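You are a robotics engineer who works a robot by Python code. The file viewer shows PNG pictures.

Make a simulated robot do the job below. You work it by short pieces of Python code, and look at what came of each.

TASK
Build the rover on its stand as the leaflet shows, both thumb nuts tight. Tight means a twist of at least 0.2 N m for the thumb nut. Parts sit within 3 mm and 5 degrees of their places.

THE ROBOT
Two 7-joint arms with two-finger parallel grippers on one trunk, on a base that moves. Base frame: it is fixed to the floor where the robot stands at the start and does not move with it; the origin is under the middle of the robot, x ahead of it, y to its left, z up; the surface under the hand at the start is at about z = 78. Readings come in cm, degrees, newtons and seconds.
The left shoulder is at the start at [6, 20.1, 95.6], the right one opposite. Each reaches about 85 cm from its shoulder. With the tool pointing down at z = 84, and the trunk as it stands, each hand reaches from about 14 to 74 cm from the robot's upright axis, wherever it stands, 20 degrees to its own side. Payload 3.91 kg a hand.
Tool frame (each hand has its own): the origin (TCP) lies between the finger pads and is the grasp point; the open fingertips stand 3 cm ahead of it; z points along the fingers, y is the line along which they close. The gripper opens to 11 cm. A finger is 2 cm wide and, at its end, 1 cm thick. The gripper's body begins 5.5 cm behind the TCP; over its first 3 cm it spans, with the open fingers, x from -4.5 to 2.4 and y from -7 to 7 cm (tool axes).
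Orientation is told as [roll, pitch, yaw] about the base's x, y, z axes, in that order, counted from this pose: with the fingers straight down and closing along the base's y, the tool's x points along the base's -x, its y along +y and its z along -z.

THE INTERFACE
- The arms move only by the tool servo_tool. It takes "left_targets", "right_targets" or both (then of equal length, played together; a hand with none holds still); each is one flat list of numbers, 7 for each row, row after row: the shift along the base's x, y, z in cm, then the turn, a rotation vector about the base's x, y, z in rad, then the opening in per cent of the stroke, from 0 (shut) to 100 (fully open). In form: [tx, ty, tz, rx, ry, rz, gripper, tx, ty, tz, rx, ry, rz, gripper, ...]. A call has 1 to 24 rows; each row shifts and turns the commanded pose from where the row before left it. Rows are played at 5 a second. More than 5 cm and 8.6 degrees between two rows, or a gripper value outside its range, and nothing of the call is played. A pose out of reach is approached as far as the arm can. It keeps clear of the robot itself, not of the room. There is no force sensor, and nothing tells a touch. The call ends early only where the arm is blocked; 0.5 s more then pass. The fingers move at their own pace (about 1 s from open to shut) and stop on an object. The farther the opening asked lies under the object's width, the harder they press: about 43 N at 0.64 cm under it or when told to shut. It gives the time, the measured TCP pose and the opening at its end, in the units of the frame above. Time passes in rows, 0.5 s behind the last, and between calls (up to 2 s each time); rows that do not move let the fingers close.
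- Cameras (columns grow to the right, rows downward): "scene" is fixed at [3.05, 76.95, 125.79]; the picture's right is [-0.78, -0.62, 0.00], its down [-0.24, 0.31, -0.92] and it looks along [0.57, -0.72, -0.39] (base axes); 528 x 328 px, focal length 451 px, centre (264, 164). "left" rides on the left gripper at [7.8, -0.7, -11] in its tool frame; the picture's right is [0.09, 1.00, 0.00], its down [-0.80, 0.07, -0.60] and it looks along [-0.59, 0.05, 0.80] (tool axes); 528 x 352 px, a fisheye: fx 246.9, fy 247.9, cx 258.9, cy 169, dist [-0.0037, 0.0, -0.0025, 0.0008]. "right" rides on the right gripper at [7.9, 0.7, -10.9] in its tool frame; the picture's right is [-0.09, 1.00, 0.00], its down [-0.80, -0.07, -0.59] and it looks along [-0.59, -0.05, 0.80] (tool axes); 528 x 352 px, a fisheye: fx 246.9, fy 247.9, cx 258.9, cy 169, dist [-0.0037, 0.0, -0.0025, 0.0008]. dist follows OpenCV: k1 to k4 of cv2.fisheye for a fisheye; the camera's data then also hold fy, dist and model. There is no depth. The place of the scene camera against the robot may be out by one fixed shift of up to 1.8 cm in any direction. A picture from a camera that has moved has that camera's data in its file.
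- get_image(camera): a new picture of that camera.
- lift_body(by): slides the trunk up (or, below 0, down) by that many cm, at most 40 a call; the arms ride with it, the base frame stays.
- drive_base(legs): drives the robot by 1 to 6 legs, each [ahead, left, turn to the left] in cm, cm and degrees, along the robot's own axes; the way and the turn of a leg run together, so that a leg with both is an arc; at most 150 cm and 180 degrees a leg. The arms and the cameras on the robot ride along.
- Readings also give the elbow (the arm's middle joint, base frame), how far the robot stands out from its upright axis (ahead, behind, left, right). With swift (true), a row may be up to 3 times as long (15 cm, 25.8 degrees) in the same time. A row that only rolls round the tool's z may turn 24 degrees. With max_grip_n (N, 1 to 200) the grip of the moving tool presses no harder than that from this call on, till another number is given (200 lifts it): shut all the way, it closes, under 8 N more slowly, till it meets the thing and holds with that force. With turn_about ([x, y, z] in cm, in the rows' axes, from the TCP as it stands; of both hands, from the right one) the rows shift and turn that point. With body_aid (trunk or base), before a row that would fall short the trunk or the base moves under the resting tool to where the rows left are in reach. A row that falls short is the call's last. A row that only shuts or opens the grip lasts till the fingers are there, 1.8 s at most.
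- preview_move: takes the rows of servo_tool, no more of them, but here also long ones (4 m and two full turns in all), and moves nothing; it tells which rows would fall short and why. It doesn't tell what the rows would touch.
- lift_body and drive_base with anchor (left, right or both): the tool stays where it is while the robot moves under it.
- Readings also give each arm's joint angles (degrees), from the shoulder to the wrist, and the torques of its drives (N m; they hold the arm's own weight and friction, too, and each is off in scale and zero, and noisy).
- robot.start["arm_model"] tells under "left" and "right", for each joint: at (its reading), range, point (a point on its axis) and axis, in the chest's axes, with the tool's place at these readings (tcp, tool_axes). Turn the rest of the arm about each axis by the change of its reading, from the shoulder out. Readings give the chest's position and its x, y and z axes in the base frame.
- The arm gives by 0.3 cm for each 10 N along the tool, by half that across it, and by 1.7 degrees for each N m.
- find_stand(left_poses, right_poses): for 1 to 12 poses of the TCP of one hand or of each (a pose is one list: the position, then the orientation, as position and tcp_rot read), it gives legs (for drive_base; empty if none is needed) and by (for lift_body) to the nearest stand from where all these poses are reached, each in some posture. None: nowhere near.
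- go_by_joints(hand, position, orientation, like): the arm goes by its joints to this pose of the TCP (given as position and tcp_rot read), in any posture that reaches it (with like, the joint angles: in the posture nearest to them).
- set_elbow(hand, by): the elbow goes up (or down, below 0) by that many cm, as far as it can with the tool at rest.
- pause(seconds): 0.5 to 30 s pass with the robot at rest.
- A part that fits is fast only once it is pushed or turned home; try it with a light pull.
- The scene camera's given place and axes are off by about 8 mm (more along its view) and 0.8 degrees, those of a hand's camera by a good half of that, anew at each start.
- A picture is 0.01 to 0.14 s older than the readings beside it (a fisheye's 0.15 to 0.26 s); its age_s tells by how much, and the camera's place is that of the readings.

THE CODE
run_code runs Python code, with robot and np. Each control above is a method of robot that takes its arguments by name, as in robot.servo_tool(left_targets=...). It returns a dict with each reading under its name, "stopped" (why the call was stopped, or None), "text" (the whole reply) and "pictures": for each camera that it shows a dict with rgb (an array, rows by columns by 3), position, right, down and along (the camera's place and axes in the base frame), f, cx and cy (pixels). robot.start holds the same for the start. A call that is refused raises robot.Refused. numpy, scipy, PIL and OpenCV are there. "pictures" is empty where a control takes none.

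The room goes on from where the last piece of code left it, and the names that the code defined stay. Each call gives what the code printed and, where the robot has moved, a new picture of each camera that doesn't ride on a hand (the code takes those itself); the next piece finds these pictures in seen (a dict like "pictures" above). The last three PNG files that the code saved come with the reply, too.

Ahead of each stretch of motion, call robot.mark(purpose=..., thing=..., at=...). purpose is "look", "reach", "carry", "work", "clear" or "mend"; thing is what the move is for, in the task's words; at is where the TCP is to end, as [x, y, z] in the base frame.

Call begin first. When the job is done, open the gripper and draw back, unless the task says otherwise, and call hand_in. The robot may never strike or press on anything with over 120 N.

Request:
begin()

```text
The code runs in /workdir/runs/start0.
t: 0.0
left_position: [46.09, 25.85, 105.18]
left_tcp_rot: [0.0, 0.1, 0.1]
left_finger_gap: 11.0
left_joint angles: [-7.3, 15.8, -0.1, 78.4, -19.9, 88.5, 8.2]
left_joint torques: [-3.82, -8.3, 2.24, -5.59, -0.12, -0.24, 0.23]
left_elbow: [15.01, 30.26, 126.58]
right_position: [36.63, -9.14, 106.95]
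right_tcp_rot: [0.0, 0.1, 0.0]
right_finger_gap: 10.98
right_joint angles: [-29.3, 11.4, 6.6, 91.5, -17.4, 89.4, 38.0]
right_joint torques: [-3.48, -7.66, 3.42, -4.39, -0.13, 0.07, -0.07]
right_elbow: [11.5, -28.4, 127.74]
trunk travel left (down, up): [-40.0, 19.0]
robot x, y, heading: [-0.3, 0.16, -0.0]
stands out: [50.7, 28.7, 36.8, 35.9]
chest position: [0.15, -0.0, 95.45]
chest axes: [[1.0, 0.0, -0.0015], [0.0, 1.0, -0.0003], [0.0015, 0.0003, 1.0]]
at 0 s; pictures: scene
```

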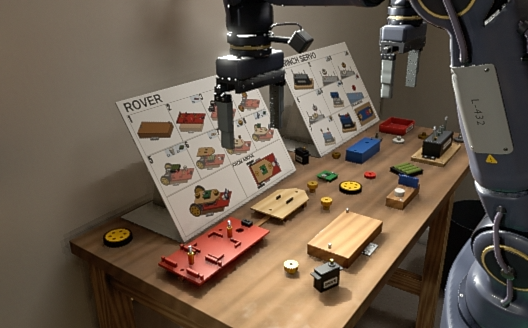

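```python
from PIL import Image
import cv2, json
print(robot.start.keys())
print(robot.start['arm_model'])
def save(p,name,s=2):
    im=Image.fromarray(p['rgb']); im=im.resize((int(im.width*s),int(im.height*s)),Image.LANCZOS); im.save(name)
P={}
for c in ['scene','left','right']:
    r=robot.get_image(camera=c); p=r['pictures'][c]; P[c+'0']=p
    print({k:v for k,v in p.items() if k!='rgb'})
    save(p,c+'0.png',3)
```

```text
dict_keys(['stopped', 'text', 't', 'left_position', 'left_tcp_rot', 'left_finger_gap', 'left_joint angles', 'left_joint torques', 'left_elbow', 'right_position', 'right_tcp_rot', 'right_finger_gap', 'right_joint angles', 'right_joint torques', 'right_elbow', 'trunk travel left (down, up)', 'robot x, y, heading', 'stands out', 'chest position', 'chest axes', 'pictures', 'arm_model'])
{'left': {'at': [-7.27, 15.76, -0.08, 78.45, -19.88, 88.47, 8.19], 'range': [[-129.0, 129.0], [-84.0, 118.0], [-147.0, 147.0], [2.0, 152.0], [-164.0, 164.0], [-115.0, 115.0], [-172.0, 172.0]], 'point': [[5.88, 14.6, -15.08], [5.86, 20.11, 0.04], [8.57, 23.13, 9.33], [14.91, 30.17, 31.01], [24.79, 28.75, 30.76], [45.79, 25.73, 30.24], [45.8, 25.73, 23.24]], 'axis': [[-0.0014, 0.3426, 0.9395], [0.1271, 0.9319, -0.3397], [-0.268, -0.2975, -0.9164], [0.1257, 0.9322, -0.3394], [-0.9895, 0.1424, 0.0246], [0.1424, 0.9898, 0.0006], [-0.0021, -0.0003, 1.0]], 'slides': [False, False, False, False, False, False, False], 'tcp': [45.83, 25.73, 9.74], 'tool_axes': [[-1.0, 0.0, -0.0021], [0.0, 1.0, 0.0003], [0.0021, 0.0003, -1.0]]}, 'right': {'at': [-29.31, 11.38, 6.63, 91.48, -17.43, 89.36, 38.0], 'range': [[-129.0, 129.0], [-84.0, 118.0], [-147.0, 147.0], [2.0, 152.0], [-164.0, 164.0], [-115.0, 115.0], [-172.0, 172.0]], 'point': [[5.88, -14.65, -15.09], [5.86, -20.17, 0.03], [7.59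, -22.66, 9.7], [11.62, -28.47, 32.28], [19.49, -22.33, 32.18], [36.21, -9.26, 31.99], [36.22, -9.26, 24.98]], 'axis': [[0.0014, 0.3432, -0.9393], [-0.49, 0.819, 0.2985], [0.1706, -0.2457, 0.9542], [-0.5854, 0.7537, 0.2987], [0.7879, 0.6157, -0.0094], [-0.6157, 0.788, -0.0009], [0.0019, 0.0004, -1.0]], 'slides': [False, False, False, False, False, False, False], 'tcp': [36.25, -9.25, 11.48], 'tool_axes': [[-1.0, -0.0001, -0.0019], [-0.0001, 1.0, 0.0004], [0.0019, 0.0004, -1.0]]}}
{'position': array([  3.05,  76.95, 125.79]), 'right': array([-0.7846, -0.6199,  0.    ]), 'down': array([-0.2441,  0.3089, -0.9192]), 'along': array([ 0.5699, -0.7213, -0.3937]), 'f': 450.6, 'cx': 264.0, 'cy': 164.0, 'age_s': 0.029}
{'position': array([ 38.39,  25.06, 116.19]), 'right': array([-8.89e-02,  9.96e-01, -4.00e-04]), 'down': array([0.8017, 0.0718, 0.5933]), 'along': array([ 0.591 ,  0.0525, -0.805 ]), 'f': 246.9, 'cx': 258.9, 'cy': 169.0, 'fy': 247.9, 'dist': array([-0.0037,  0.    , -0.0025,  0.0008]), 'model': 'fisheye', 'age_s': 0.203}
{'position': array([ 28.79,  -8.36, 117.87]), 'right': array([ 9.030e-02,  9.959e-01, -7.000e-04]), 'down': array([ 0.8009, -0.0722,  0.5944]), 'along': array([ 0.5919, -0.0543, -0.8041]), 'f': 246.9, 'cx': 258.9, 'cy': 169.0, 'fy': 247.9, 'dist': array([-0.0037,  0.    , -0.0025,  0.0008]), 'model': 'fisheye', 'age_s': 0.181}
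at 0 s; pictures: scene0.png, left0.png, right0.png
```

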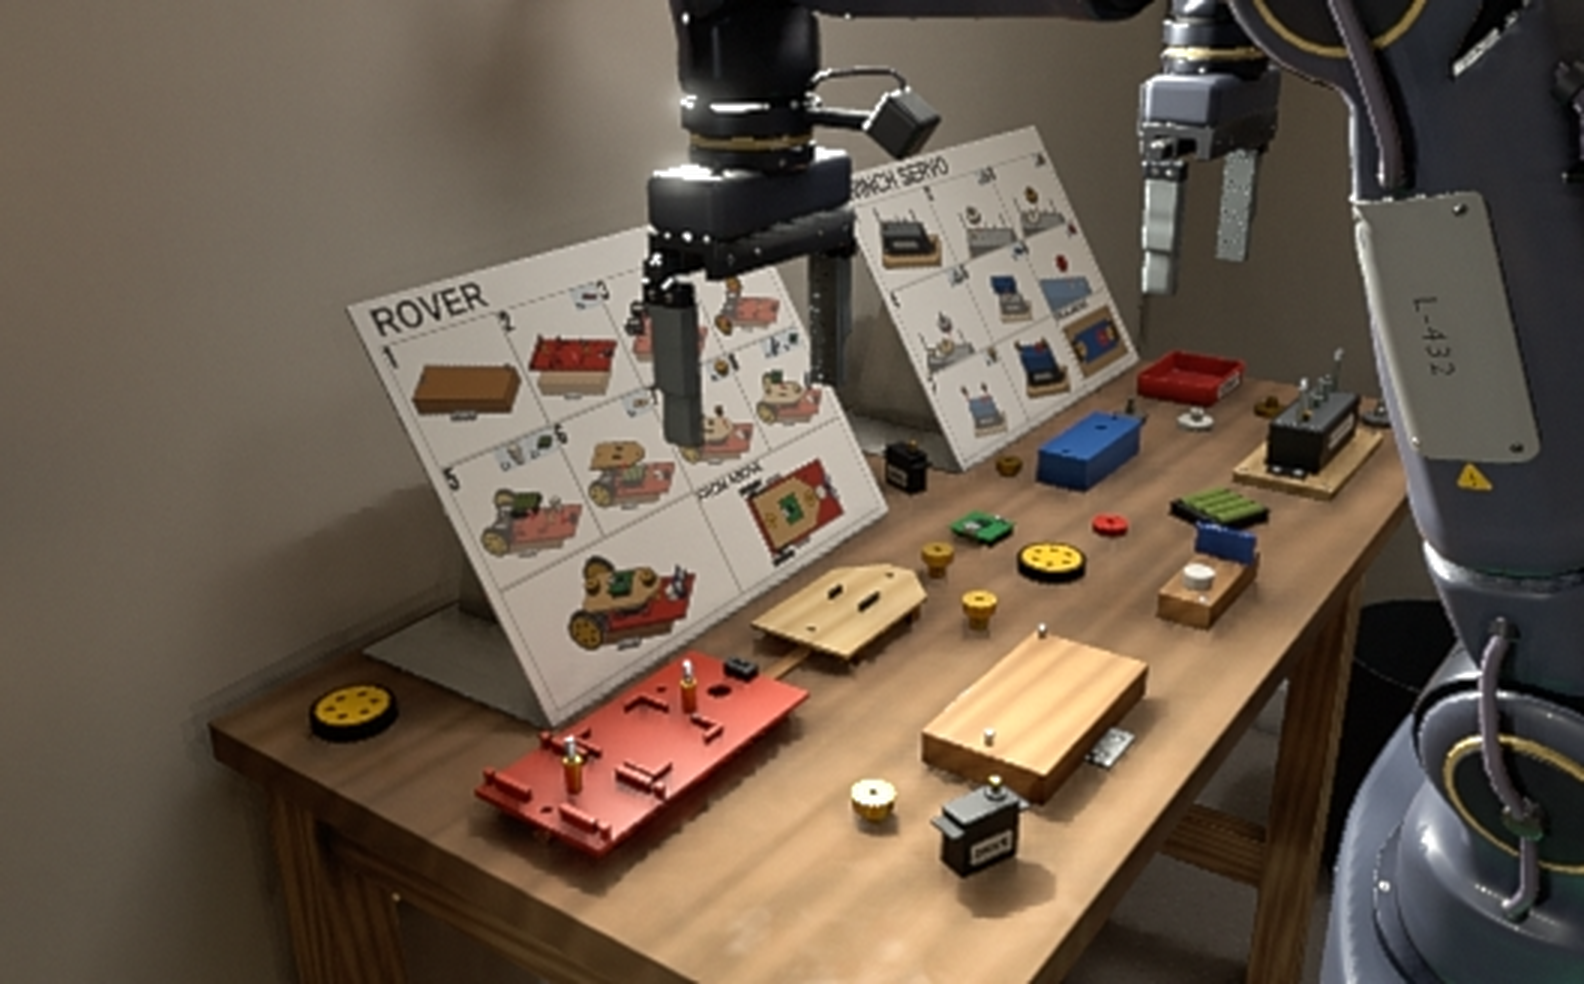

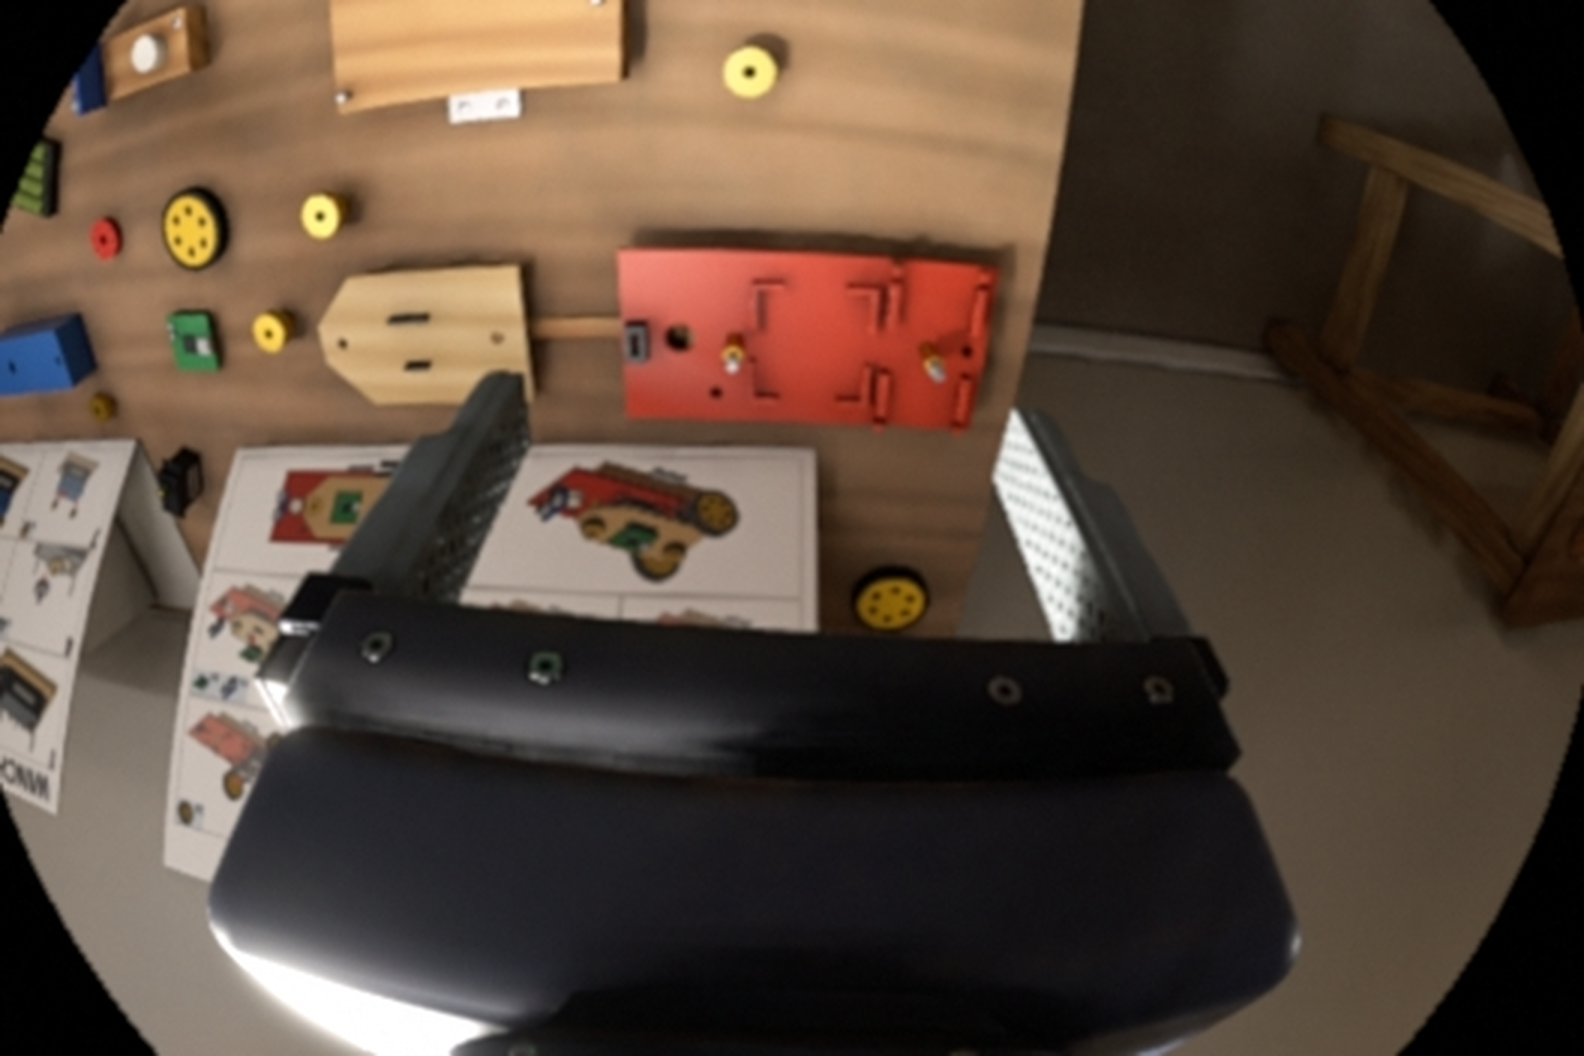

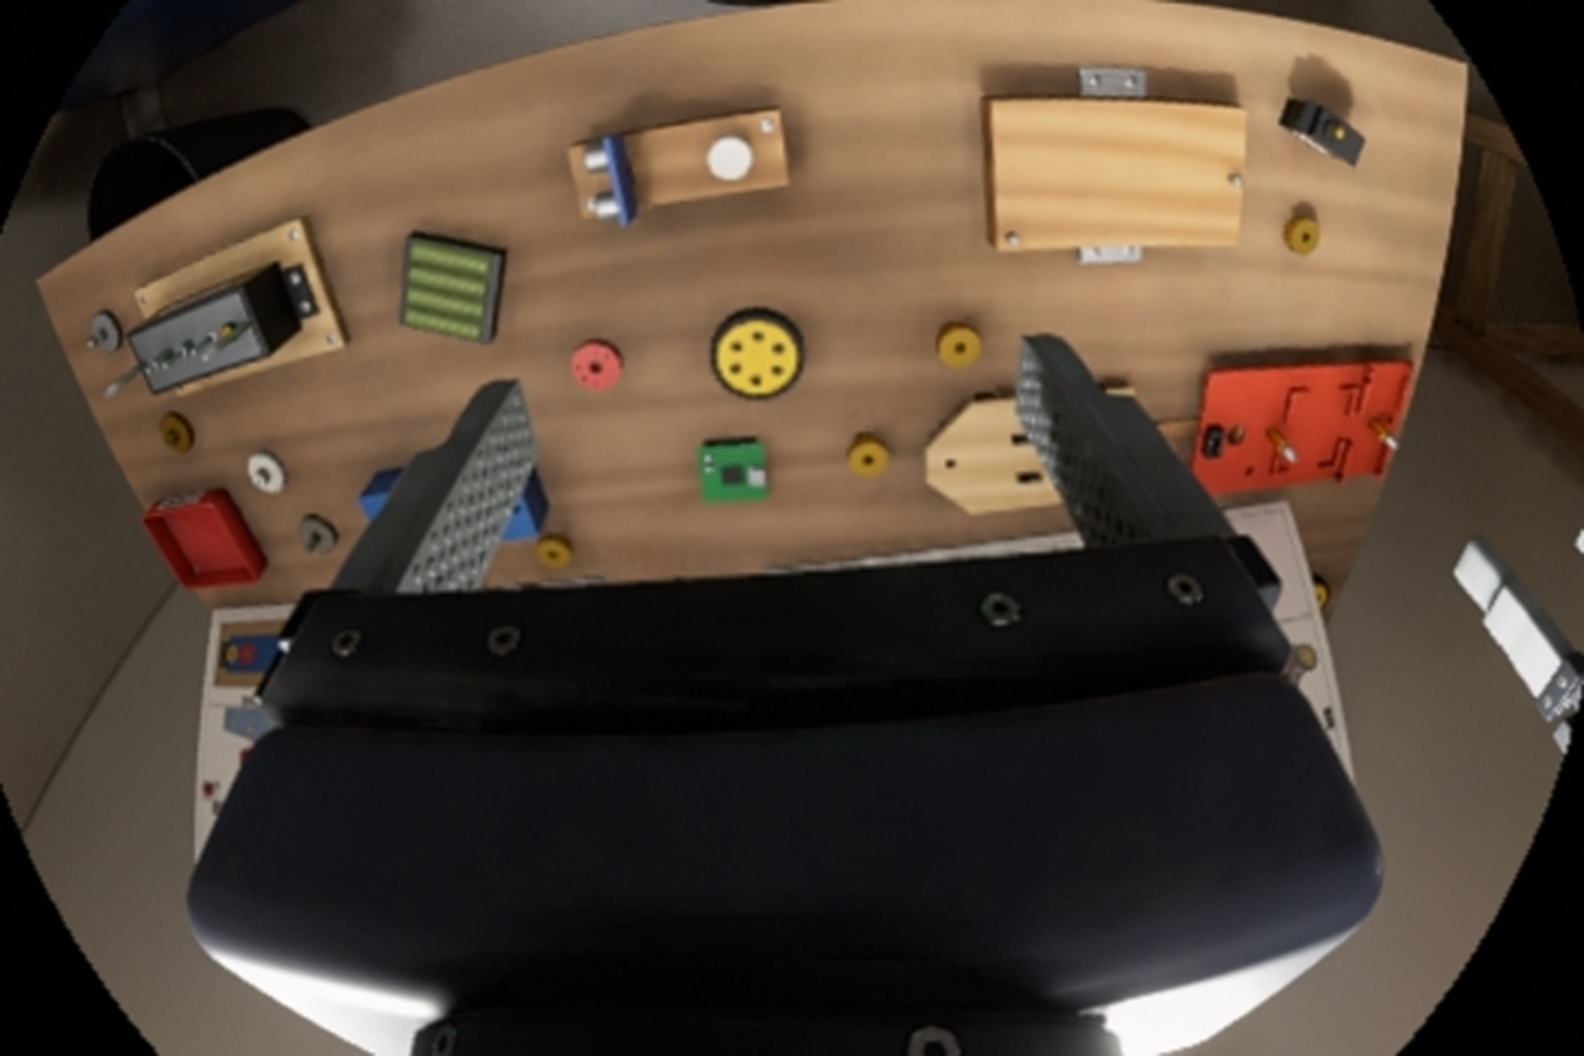

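```python
from scipy.spatial.transform import Rotation as Rot
import pickle
def ray(p,u,v):
    if p.get('model')=='fisheye':
        x=(u-p['cx'])/p['f']; y=(v-p['cy'])/p['fy']
        td=np.hypot(x,y); th=td; k=p['dist']
        for _ in range(10):
            th=td/(1+k[0]*th**2+k[1]*th**4+k[2]*th**6+k[3]*th**8)
        s=np.sin(th)/max(td,1e-9); d=np.array([x*s,y*s,np.cos(th)])
    else:
        d=np.array([(u-p['cx'])/p['f'],(v-p['cy'])/p['f'],1.])
    w=d[0]*np.array(p['right'])+d[1]*np.array(p['down'])+d[2]*np.array(p['along'])
    return w/np.linalg.norm(w)
def proj(p,X):
    X=np.asarray(X,float)-p['position']
    x=X@p['right'];y=X@p['down'];z=X@p['along']
    if p.get('model')=='fisheye':
        r=np.hypot(x,y); th=np.arctan2(r,z);k=p['dist']
        td=th*(1+k[0]*th**2+k[1]*th**4+k[2]*th**6+k[3]*th**8)
        s=td/np.maximum(r,1e-9)
        return np.stack([p['cx']+p['f']*x*s,p['cy']+p['fy']*y*s],-1)
    return np.stack([p['cx']+p['f']*x/z,p['cy']+p['f']*y/z],-1)
def onz(p,u,v,z):
    d=ray(p,u,v); return p['position']+d*(z-p['position'][2])/d[2]
def tri(obs):
    A=np.zeros((3,3));b=np.zeros(3)
    for p,u,v in obs:
        d=ray(p,u,v);M=np.eye(3)-np.outer(d,d);A+=M;b+=M@p['position']
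    X=np.linalg.solve(A,b)
    return X,[np.round(proj(p,X)-[u,v],1).tolist() for p,u,v in obs]
def planeview(p,O,U,V,w,h,s):
    a,b=np.meshgrid((np.arange(int(w*s))+.5)/s,(np.arange(int(h*s))+.5)/s)
    X=np.array(O,float)+a[...,None]*np.array(U,float)+b[...,None]*np.array(V,float)
    uv=proj(p,X).astype(np.float32)
    return cv2.remap(p['rgb'],uv[...,0],uv[...,1],cv2.INTER_CUBIC)
def top(p,x0,x1,y0,y1,z,s=20,name=None,grid=5):
    # up = +x, left = +y
    im=planeview(p,[x1,y1,z],[0,-1,0],[-1,0,0],y1-y0,x1-x0,s).copy()
    if grid:
        for x in np.arange(np.ceil(x0/grid)*grid,x1+1e-6,grid):
            r=int((x1-x)*s); cv2.line(im,(0,r),(12,r),(0,255,255),1); cv2.putText(im,'%g'%x,(14,r+4),0,0.45,(0,255,255),1)
            for y in np.arange(np.ceil(y0/grid)*grid,y1+1e-6,grid):
                c=int((y1-y)*s); cv2.drawMarker(im,(c,r),(0,255,255),cv2.MARKER_CROSS,5,1)
        for y in np.arange(np.ceil(y0/grid)*grid,y1+1e-6,grid):
            c=int((y1-y)*s); cv2.putText(im,'%g'%y,(c-10,14),0,0.45,(0,255,255),1)
    if name: Image.fromarray(im).save(name)
    return im
def s3(u,v): return ((u+.5)/3-.5,(v+.5)/3-.5)
S,L,R=P['scene0'],P['left0'],P['right0']
print('BL',tri([(S,*s3(553,727)),(L,*s3(815,449))]))
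print('BR',tri([(S,*s3(887,511)),(L,*s3(238,449))]))
print('nut',tri([(S,*s3(873,793)),(L,*s3(749,72)),(R,*s3(1305,237))]))
print('nut',tri([(S,*s3(980,599)),(L,*s3(320,216)),(R,*s3(960,347))]))
print('nut',tri([(S,*s3(937,550)),(L,*s3(268,333)),(R,*s3(868,460))]))
print('pin',tri([(S,*s3(1042,627)),(L,*s3(341,97)),(R,*s3(1013,238))]))
print('pin',tri([(S,*s3(989,734)),(L,*s3(597,1)),(R,*s3(1237,180))]))
print('stud',tri([(S,*s3(687,663)),(L,*s3(732,367)),(R,*s3(1292,458))]))
print('stud',tri([(S,*s3(570,738)),(L,*s3(939,377)),(R,*s3(1395,445))]))
top(L,20,70,-30,50,78,18,'a.png');top(R,15,70,-60,45,78,15,'b.png')
Image.fromarray(S['rgb'][35:250,105:305]).resize((1400,1505),Image.LANCZOS).save('c.png')
```

```text
BL (array([60.94975143, 29.10546073, 78.43399744]), [[-2.5, -1.5], [-1.0, -3.0]])
BR (array([ 64.52461066, -13.34297355,  77.44509145]), [[-2.1, -0.2], [-1.4, -1.8]])
nut (array([39.72732407, 23.6200766 , 79.28339832]), [[-1.8, 0.5], [-1.3, -3.7], [0.1, 1.8]])
nut (array([46.74764113,  0.35511791, 79.98142382]), [[-1.8, 0.4], [-1.1, -3.5], [-0.2, 2.0]])
nut (array([53.97271701, -5.14071778, 79.82050838]), [[-1.7, -0.1], [-0.7, -3.0], [-0.3, 1.4]])
pin (array([40.17790581,  2.9723915 , 80.91777142]), [[-1.2, 0.9], [-1.4, -3.4], [0.0, 2.8]])
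pin (array([36.35055754, 16.52629321, 80.89963183]), [[-1.7, 0.9], [-1.6, -4.2], [0.0, 2.5]])
stud (array([53.76839401, 23.93646685, 83.03170959]), [[-1.9, -0.1], [-1.6, -3.7], [0.4, 1.5]])
stud (array([53.20256442, 34.22878514, 83.13079088]), [[-1.8, -0.2], [-1.3, -3.9], [0.4, 1.7]])
at 0 s; pictures: a.png, b.png, c.png
```

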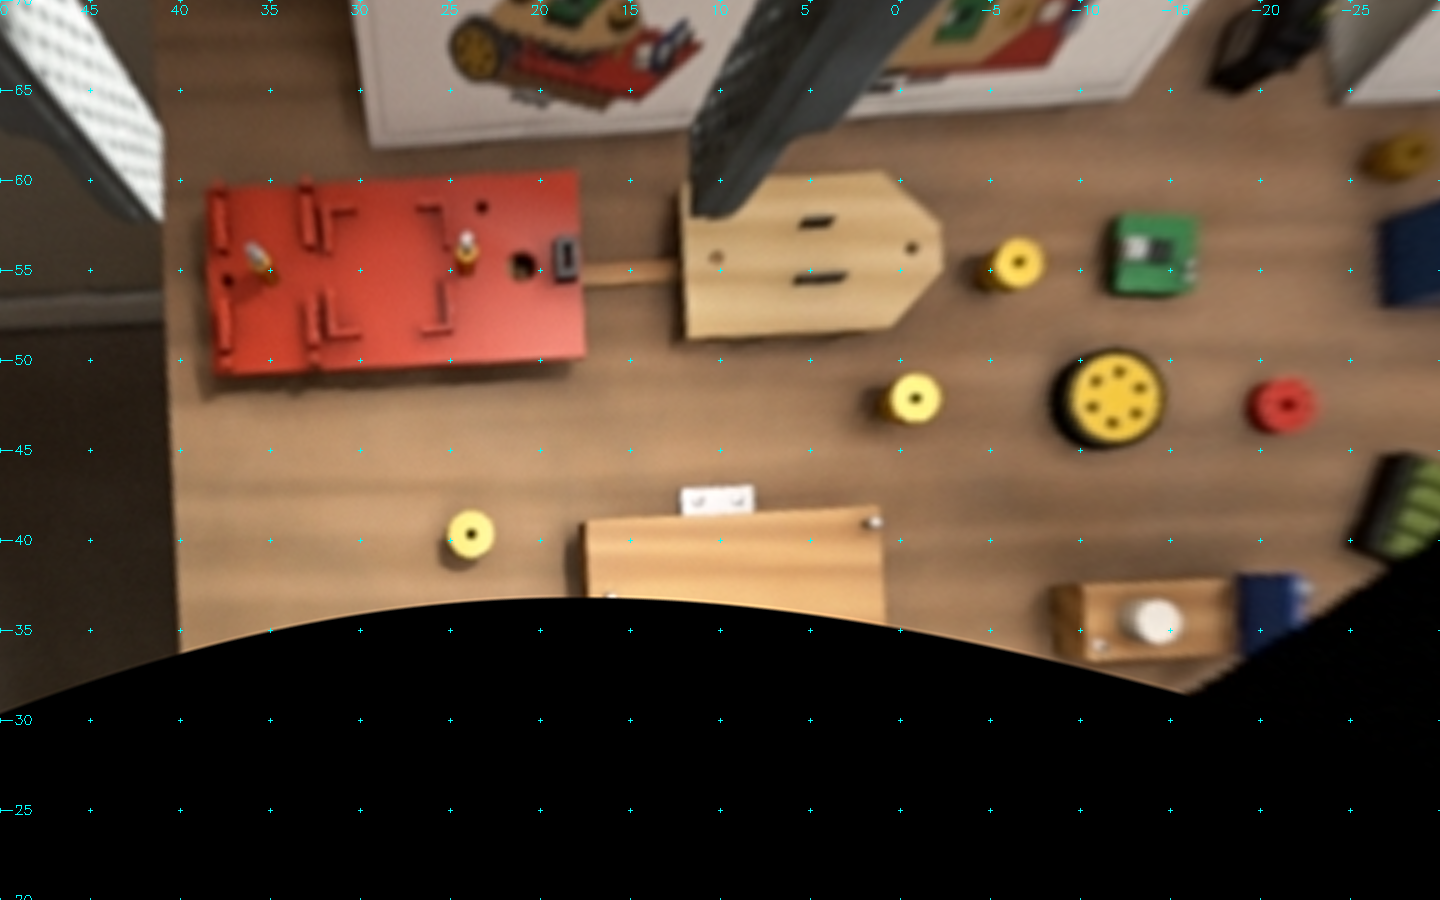

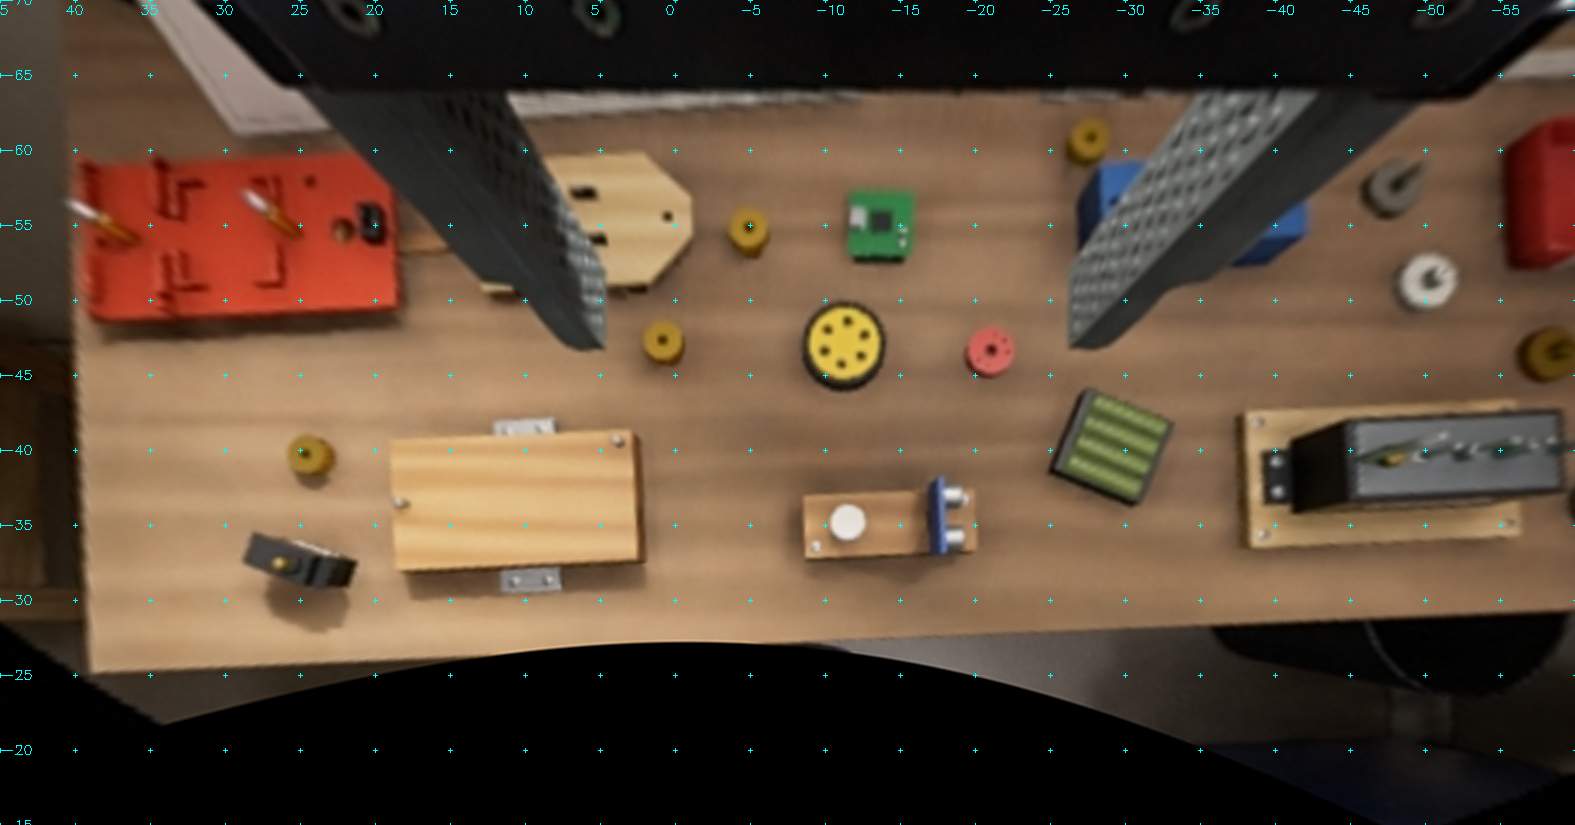

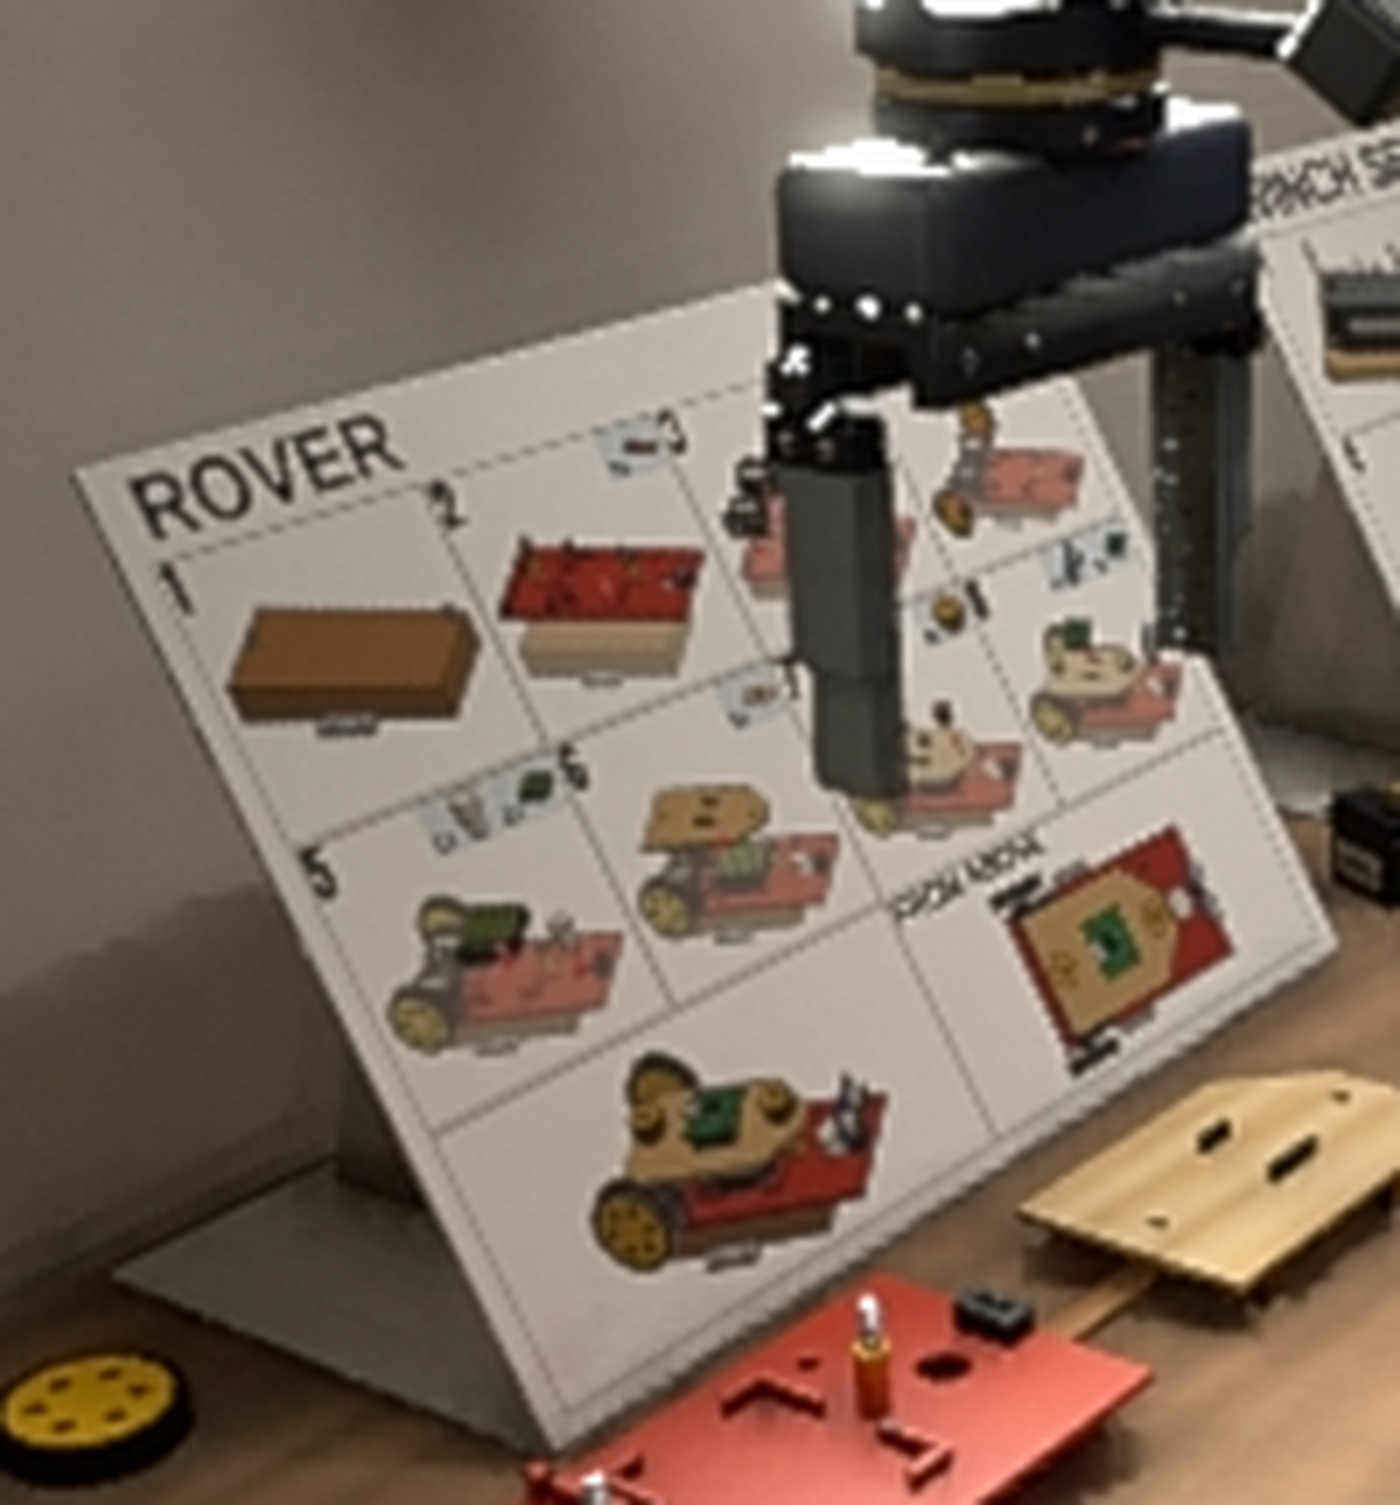

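```python
BL=np.array([61.2,29.1,78.0]);BR=np.array([64.4,-13.2,78.0])
U=(BR-BL)/np.linalg.norm(BR-BL)
def onplane(p,u,v,O,n):
    d=ray(p,u,v); return p['position']+d*((O-p['position'])@n)/(d@n)
BLs=onz(S,*s3(553,727),78);BRs=onz(S,*s3(887,511),78);print(BLs,BRs)
Us=(BRs-BLs)/np.linalg.norm(BRs-BLs)
TLs=onplane(S,*s3(347,306),BLs,Us);print(TLs,np.linalg.norm(TLs-BLs),np.degrees(np.arctan2(TLs[0]-BLs[0],TLs[2]-BLs[2])))
print(tri([(S,*s3(1035,127)),(S,*s3(1035,127.1))]) if False else '')
R0=np.diag([-1.,1,-1])
def Rm(rpy): return Rot.from_euler('xyz',rpy,degrees=True).as_matrix()@R0
def rpy(M): return Rot.from_matrix(M@R0).as_euler('xyz',degrees=True)
ST=dict(robot.start)
CMD={h:[np.array(ST[h+'_position'],float),Rm(ST[h+'_tcp_rot']),100.] for h in ['left','right']}
def rows_for(h,wps,start=None):
    # wps: (pos,rpy|None,grip|None[,step_cm[,step_deg]])
    p,M,g=start or CMD[h]; p=p.copy(); rows=[]
    for w in wps:
        q=p if w[0] is None else np.array(w[0],float)
        N=M if w[1] is None else (np.array(w[1]) if np.ndim(w[1])==2 else Rm(w[1]))
        g2=g if w[2] is None else w[2]
        sc=w[3] if len(w)>3 else 4.0; sd=w[4] if len(w)>4 else 8.0
        rv=Rot.from_matrix(N@M.T).as_rotvec()
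        n=max(1,int(np.ceil(max(np.linalg.norm(q-p)/sc,np.degrees(np.linalg.norm(rv))/sd)-1e-6)))
        for i in range(n): rows.append(list((q-p)/n)+list(rv/n)+[float(g2)])
        p,M,g=q.copy(),N,g2
    return rows,[p,M,g]
def show(r,h=None):
    for k in ([h] if h else ['left','right']):
        print(k,'t',r['t'],'pos',r[k+'_position'],'rot',r[k+'_tcp_rot'],'gap',r[k+'_finger_gap'],'q',r[k+'_joint angles'],'tq',r[k+'_joint torques'])
    if r['stopped']: print('STOPPED',r['stopped'])
def prev(h,wps,start=None):
    rows,e=rows_for(h,wps,start)
    if len(rows)>24:
        rows,e=rows_for(h,[(w[0],w[1],w[2],50,90) for w in wps],start)
    r=robot.preview_move(**{h+'_targets':[float(x) for r_ in rows for x in r_]}); print(r['text']); return r
def move(h,wps,quiet=False,**kw):
    global ST
    rows,e=rows_for(h,wps)
    for i in range(0,len(rows),24):
        r=robot.servo_tool(**{h+'_targets':[float(x) for r_ in rows[i:i+24] for x in r_]},**kw)
        ST=r
        if r['stopped']:
            print(r['text']); CMD[h]=[np.array(r[h+'_position'],float),Rm(r[h+'_tcp_rot']),e[2]]; return r
    CMD[h]=e
    if not quiet: show(r,h)
    return r
V=(TLs-BLs)/np.linalg.norm(TLs-BLs); Nn=np.cross(U,V); print(V,Nn)
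for hh in [28,17,7]:
    C=BL+U*21+V*hh+Nn*24
    M=Rm([0,-38,4]); print(hh,C,C-M@np.array([7.8,-.7,-11]))
```

```text
[60.70622029 28.73164149 78.        ] [ 63.33686105 -12.55687083  78.        ]
[ 75.89141321  29.69914516 103.28020398] 29.506183430484942 30.99219596075922

[0.51464443 0.03278986 0.85677648] [-0.85433531 -0.06463057  0.51565157]
28 [ 56.69012253   7.52681669 114.3653791 ] [ 69.52858365   9.12627867 110.49942032]
17 [ 51.02903381   7.16612821 104.94083782] [ 63.86749493   8.76559019 101.07487904]
7 [45.88258952  6.83822959 96.37307302] [58.72105064  8.43769158 92.50711424]
at 0 s; pictures: none, as the robot has not moved
```

```python
V=V-U*(V@U);V/=np.linalg.norm(V);Nn=np.cross(U,V)
CAMOFF={'left':np.array([7.8,-.7,-11]),'right':np.array([7.9,.7,-10.9])}
LOG=[]
def snap(h,name=None):
    r=robot.get_image(camera=h); p=r['pictures'][h]
    if h!='scene':
        p['tcp']=np.array(r[h+'_position'],float);p['M']=Rm(r[h+'_tcp_rot']);p['gap']=r[h+'_finger_gap']
    p['cam']=h
    if name: P[name]=p
    return p
def avg(h,name=None,n=6):
    p=snap(h); acc=p['rgb'].astype(float)
    for i in range(n-1): acc+=snap(h)['rgb']
    p['rgb']=np.clip(acc/n+.5,0,255).astype(np.uint8); p['f32']=(acc/n).astype(np.float32)
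    if name:P[name]=p
    return p
M=Rm([0,-42,4]); C=BL+U*20+V*19.5+Nn*21; T=C-M@CAMOFF['left']; print(T,(T-BL)@Nn)
prev('left',[(T,[0,-42,4],100)])
```

```text
[ 67.8701443   10.17432033 102.58096658] 8.200005434311713
every row is in reach
at 0 s; pictures: scene
```

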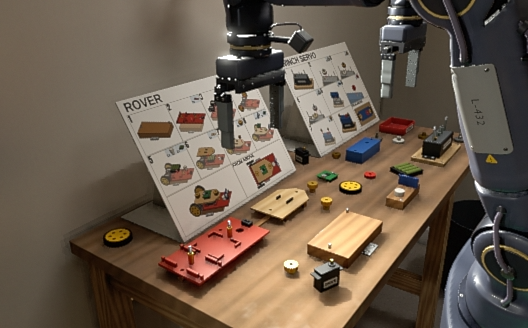

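```python
for c in ['left','right','scene']: avg(c,c+'0')
robot.mark(purpose='look',thing='rover leaflet',at=T.tolist())
move('left',[(T,[0,-42,4],100)])
p=avg('left','leaf1')
save(p,'a.png',3)
Image.fromarray(planeview(p,BL+V*31-U*1,U,-V,44,24,36)).save('b.png')
```

```text
Traceback (most recent call last):
  File "code5", line 2, in <module>
    for c in ['left','right','scene']: avg(c,c+'0')
                                       ~~~^^^^^^^^^
  File "code4", line 13, in avg
    p=snap(h); acc=p['rgb'].astype(float)
  File "code4", line 8, in snap
    p['tcp']=np.array(r[h+'_position'],float);p['M']=Rm(r[h+'_tcp_rot']);p['gap']=r[h+'_finger_gap']
                      ~^^^^^^^^^^^^^^^
KeyError: 'left_position'
at 0 s; pictures: none, as the robot has not moved
```

```python
r=robot.get_image(camera='left');print(r.keys(),r['text'])
def snap(h,name=None):
    r=robot.get_image(camera=h); p=r['pictures'][h]
    if h!='scene':
        p['tcp']=np.array(ST[h+'_position'],float);p['M']=Rm(ST[h+'_tcp_rot']);p['gap']=ST[h+'_finger_gap']
    p['cam']=h
    if name: P[name]=p
    return p
for c in ['left','right','scene']: avg(c,c+'0')
robot.mark(purpose='look',thing='rover leaflet',at=T.tolist())
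move('left',[(T,[0,-42,4],100)])
p=avg('left','leaf1')
save(p,'a.png',3)
Image.fromarray(planeview(p,BL+V*31-U*1,U,-V,44,24,36)).save('b.png')
```

```text
dict_keys(['stopped', 'text', 'taken', 'pictures']) taken
left t 2.6 pos [67.92, 10.05, 102.65] rot [0.5, -41.9, 3.6] gap 11.0 q [-23.5, 39.4, -5.3, 67.2, -41.3, 44.8, 39.1] tq [-5.6, -13.66, 1.71, -6.1, -0.47, -0.84, 0.24]
at 3 s; pictures: scene, a.png, b.png
```

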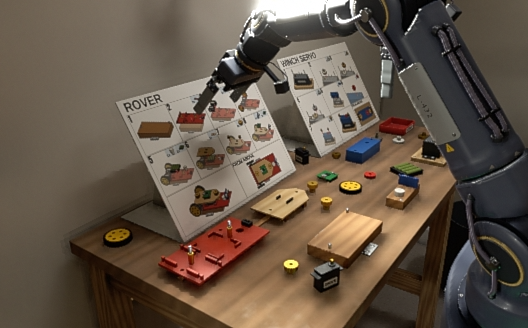

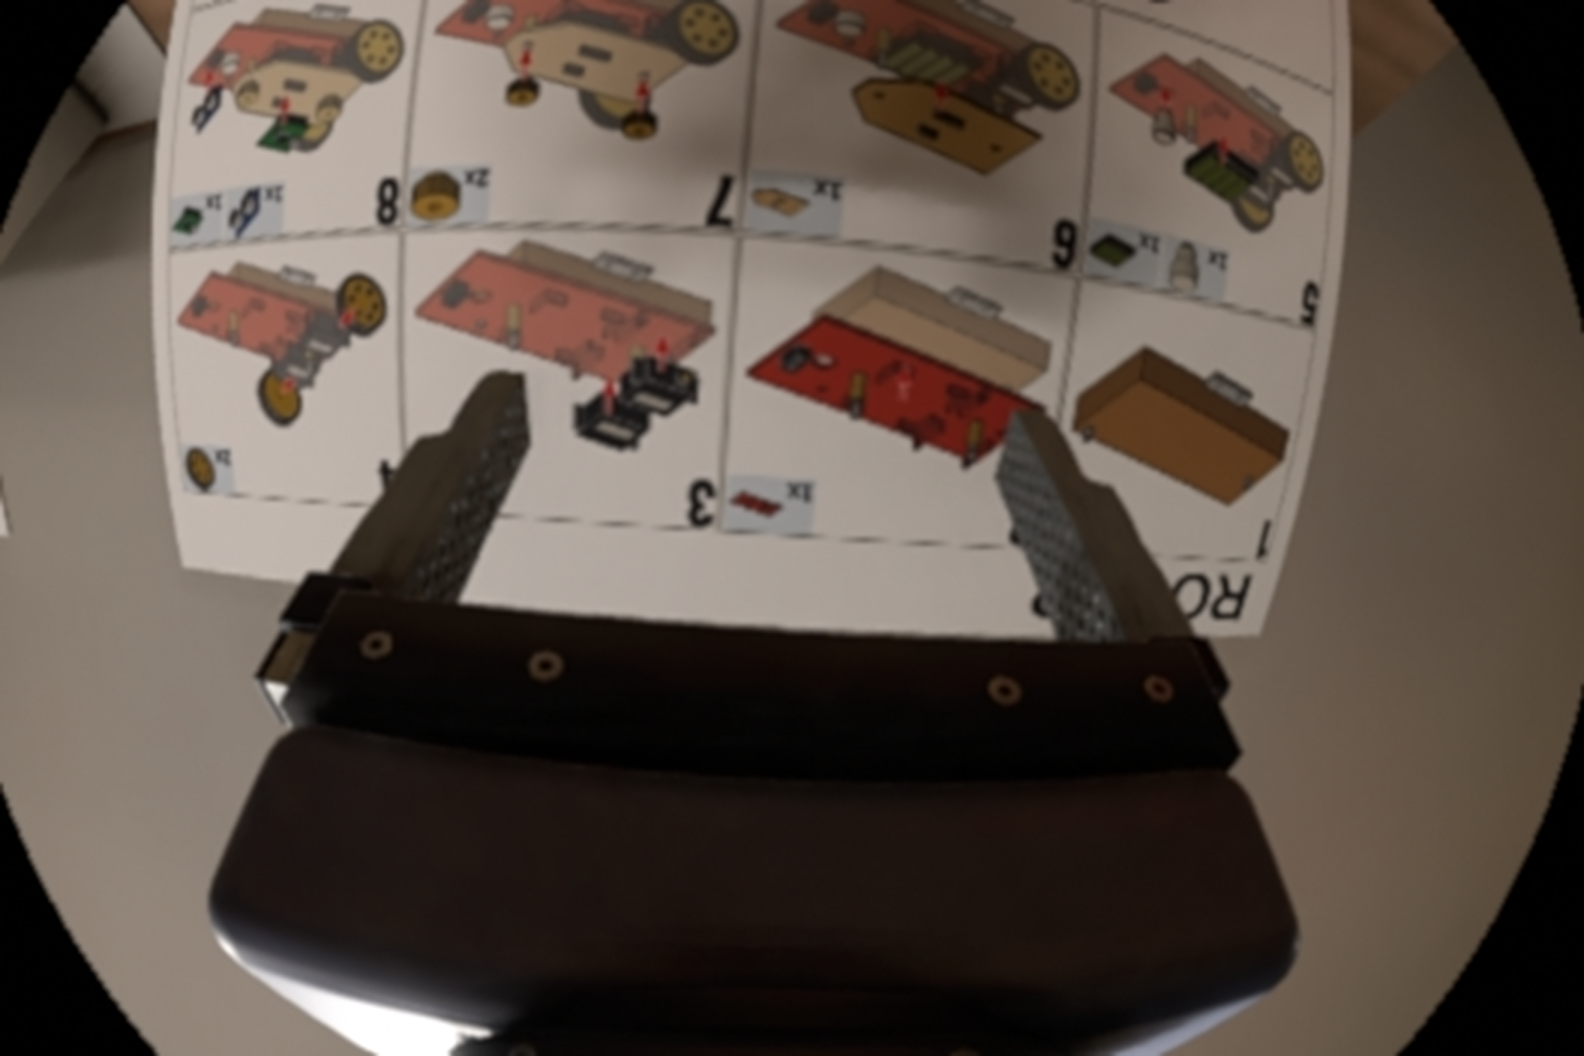

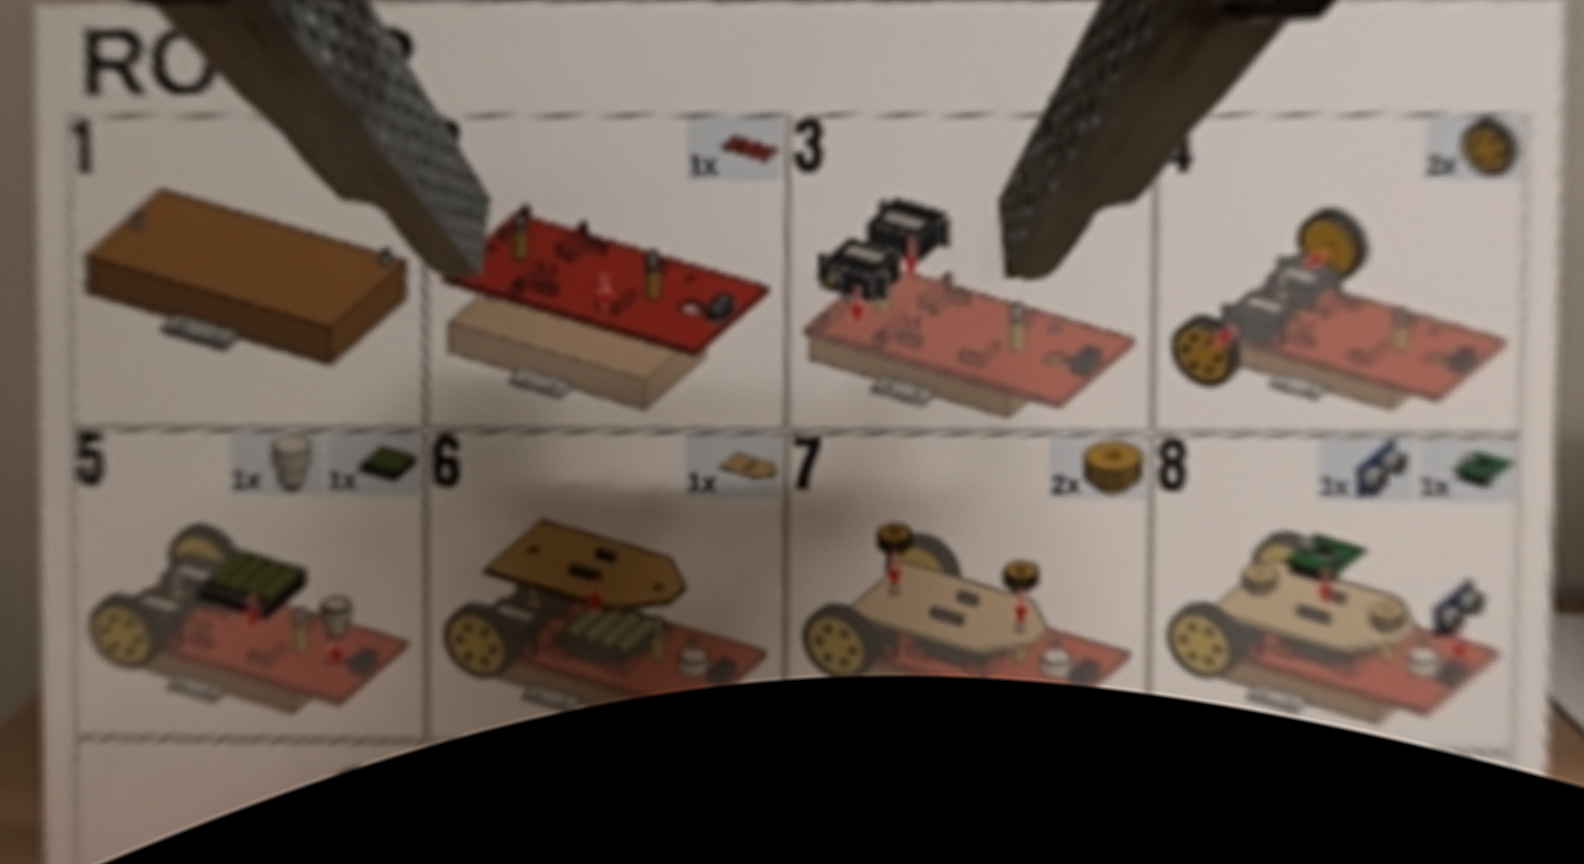

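```python
import time
t0=time.time();p=avg('left','leaf1',16);print(time.time()-t0)
def sharp(p,sig=1.0,it=25,gain=1.0):
    im=p.get('f32',p['rgb']).astype(np.float32)+2
    e=im.copy()
    for i in range(it):
        e*=cv2.GaussianBlur(im/np.maximum(cv2.GaussianBlur(e,(0,0),sig),1e-3),(0,0),sig)
    q=dict(p);q['rgb']=np.clip((e-2)*gain,0,255).astype(np.uint8);return q
def lv(p,x0,x1,h0,h1,s): return planeview(p,BL+V*h1+U*x0,U,-V,x1-x0,h1-h0,s)
q=sharp(p,1.0,30,1.3)
Image.fromarray(lv(q,21,42,18.5,28,75)).save('a.png')
Image.fromarray(lv(q,21,42,10.5,19.5,75)).save('b.png')
Image.fromarray(lv(q,0.5,21.5,10,28,70)).save('c.png')
```

```text
5.123123645782471
at 3 s; pictures: a.png, b.png, c.png
```

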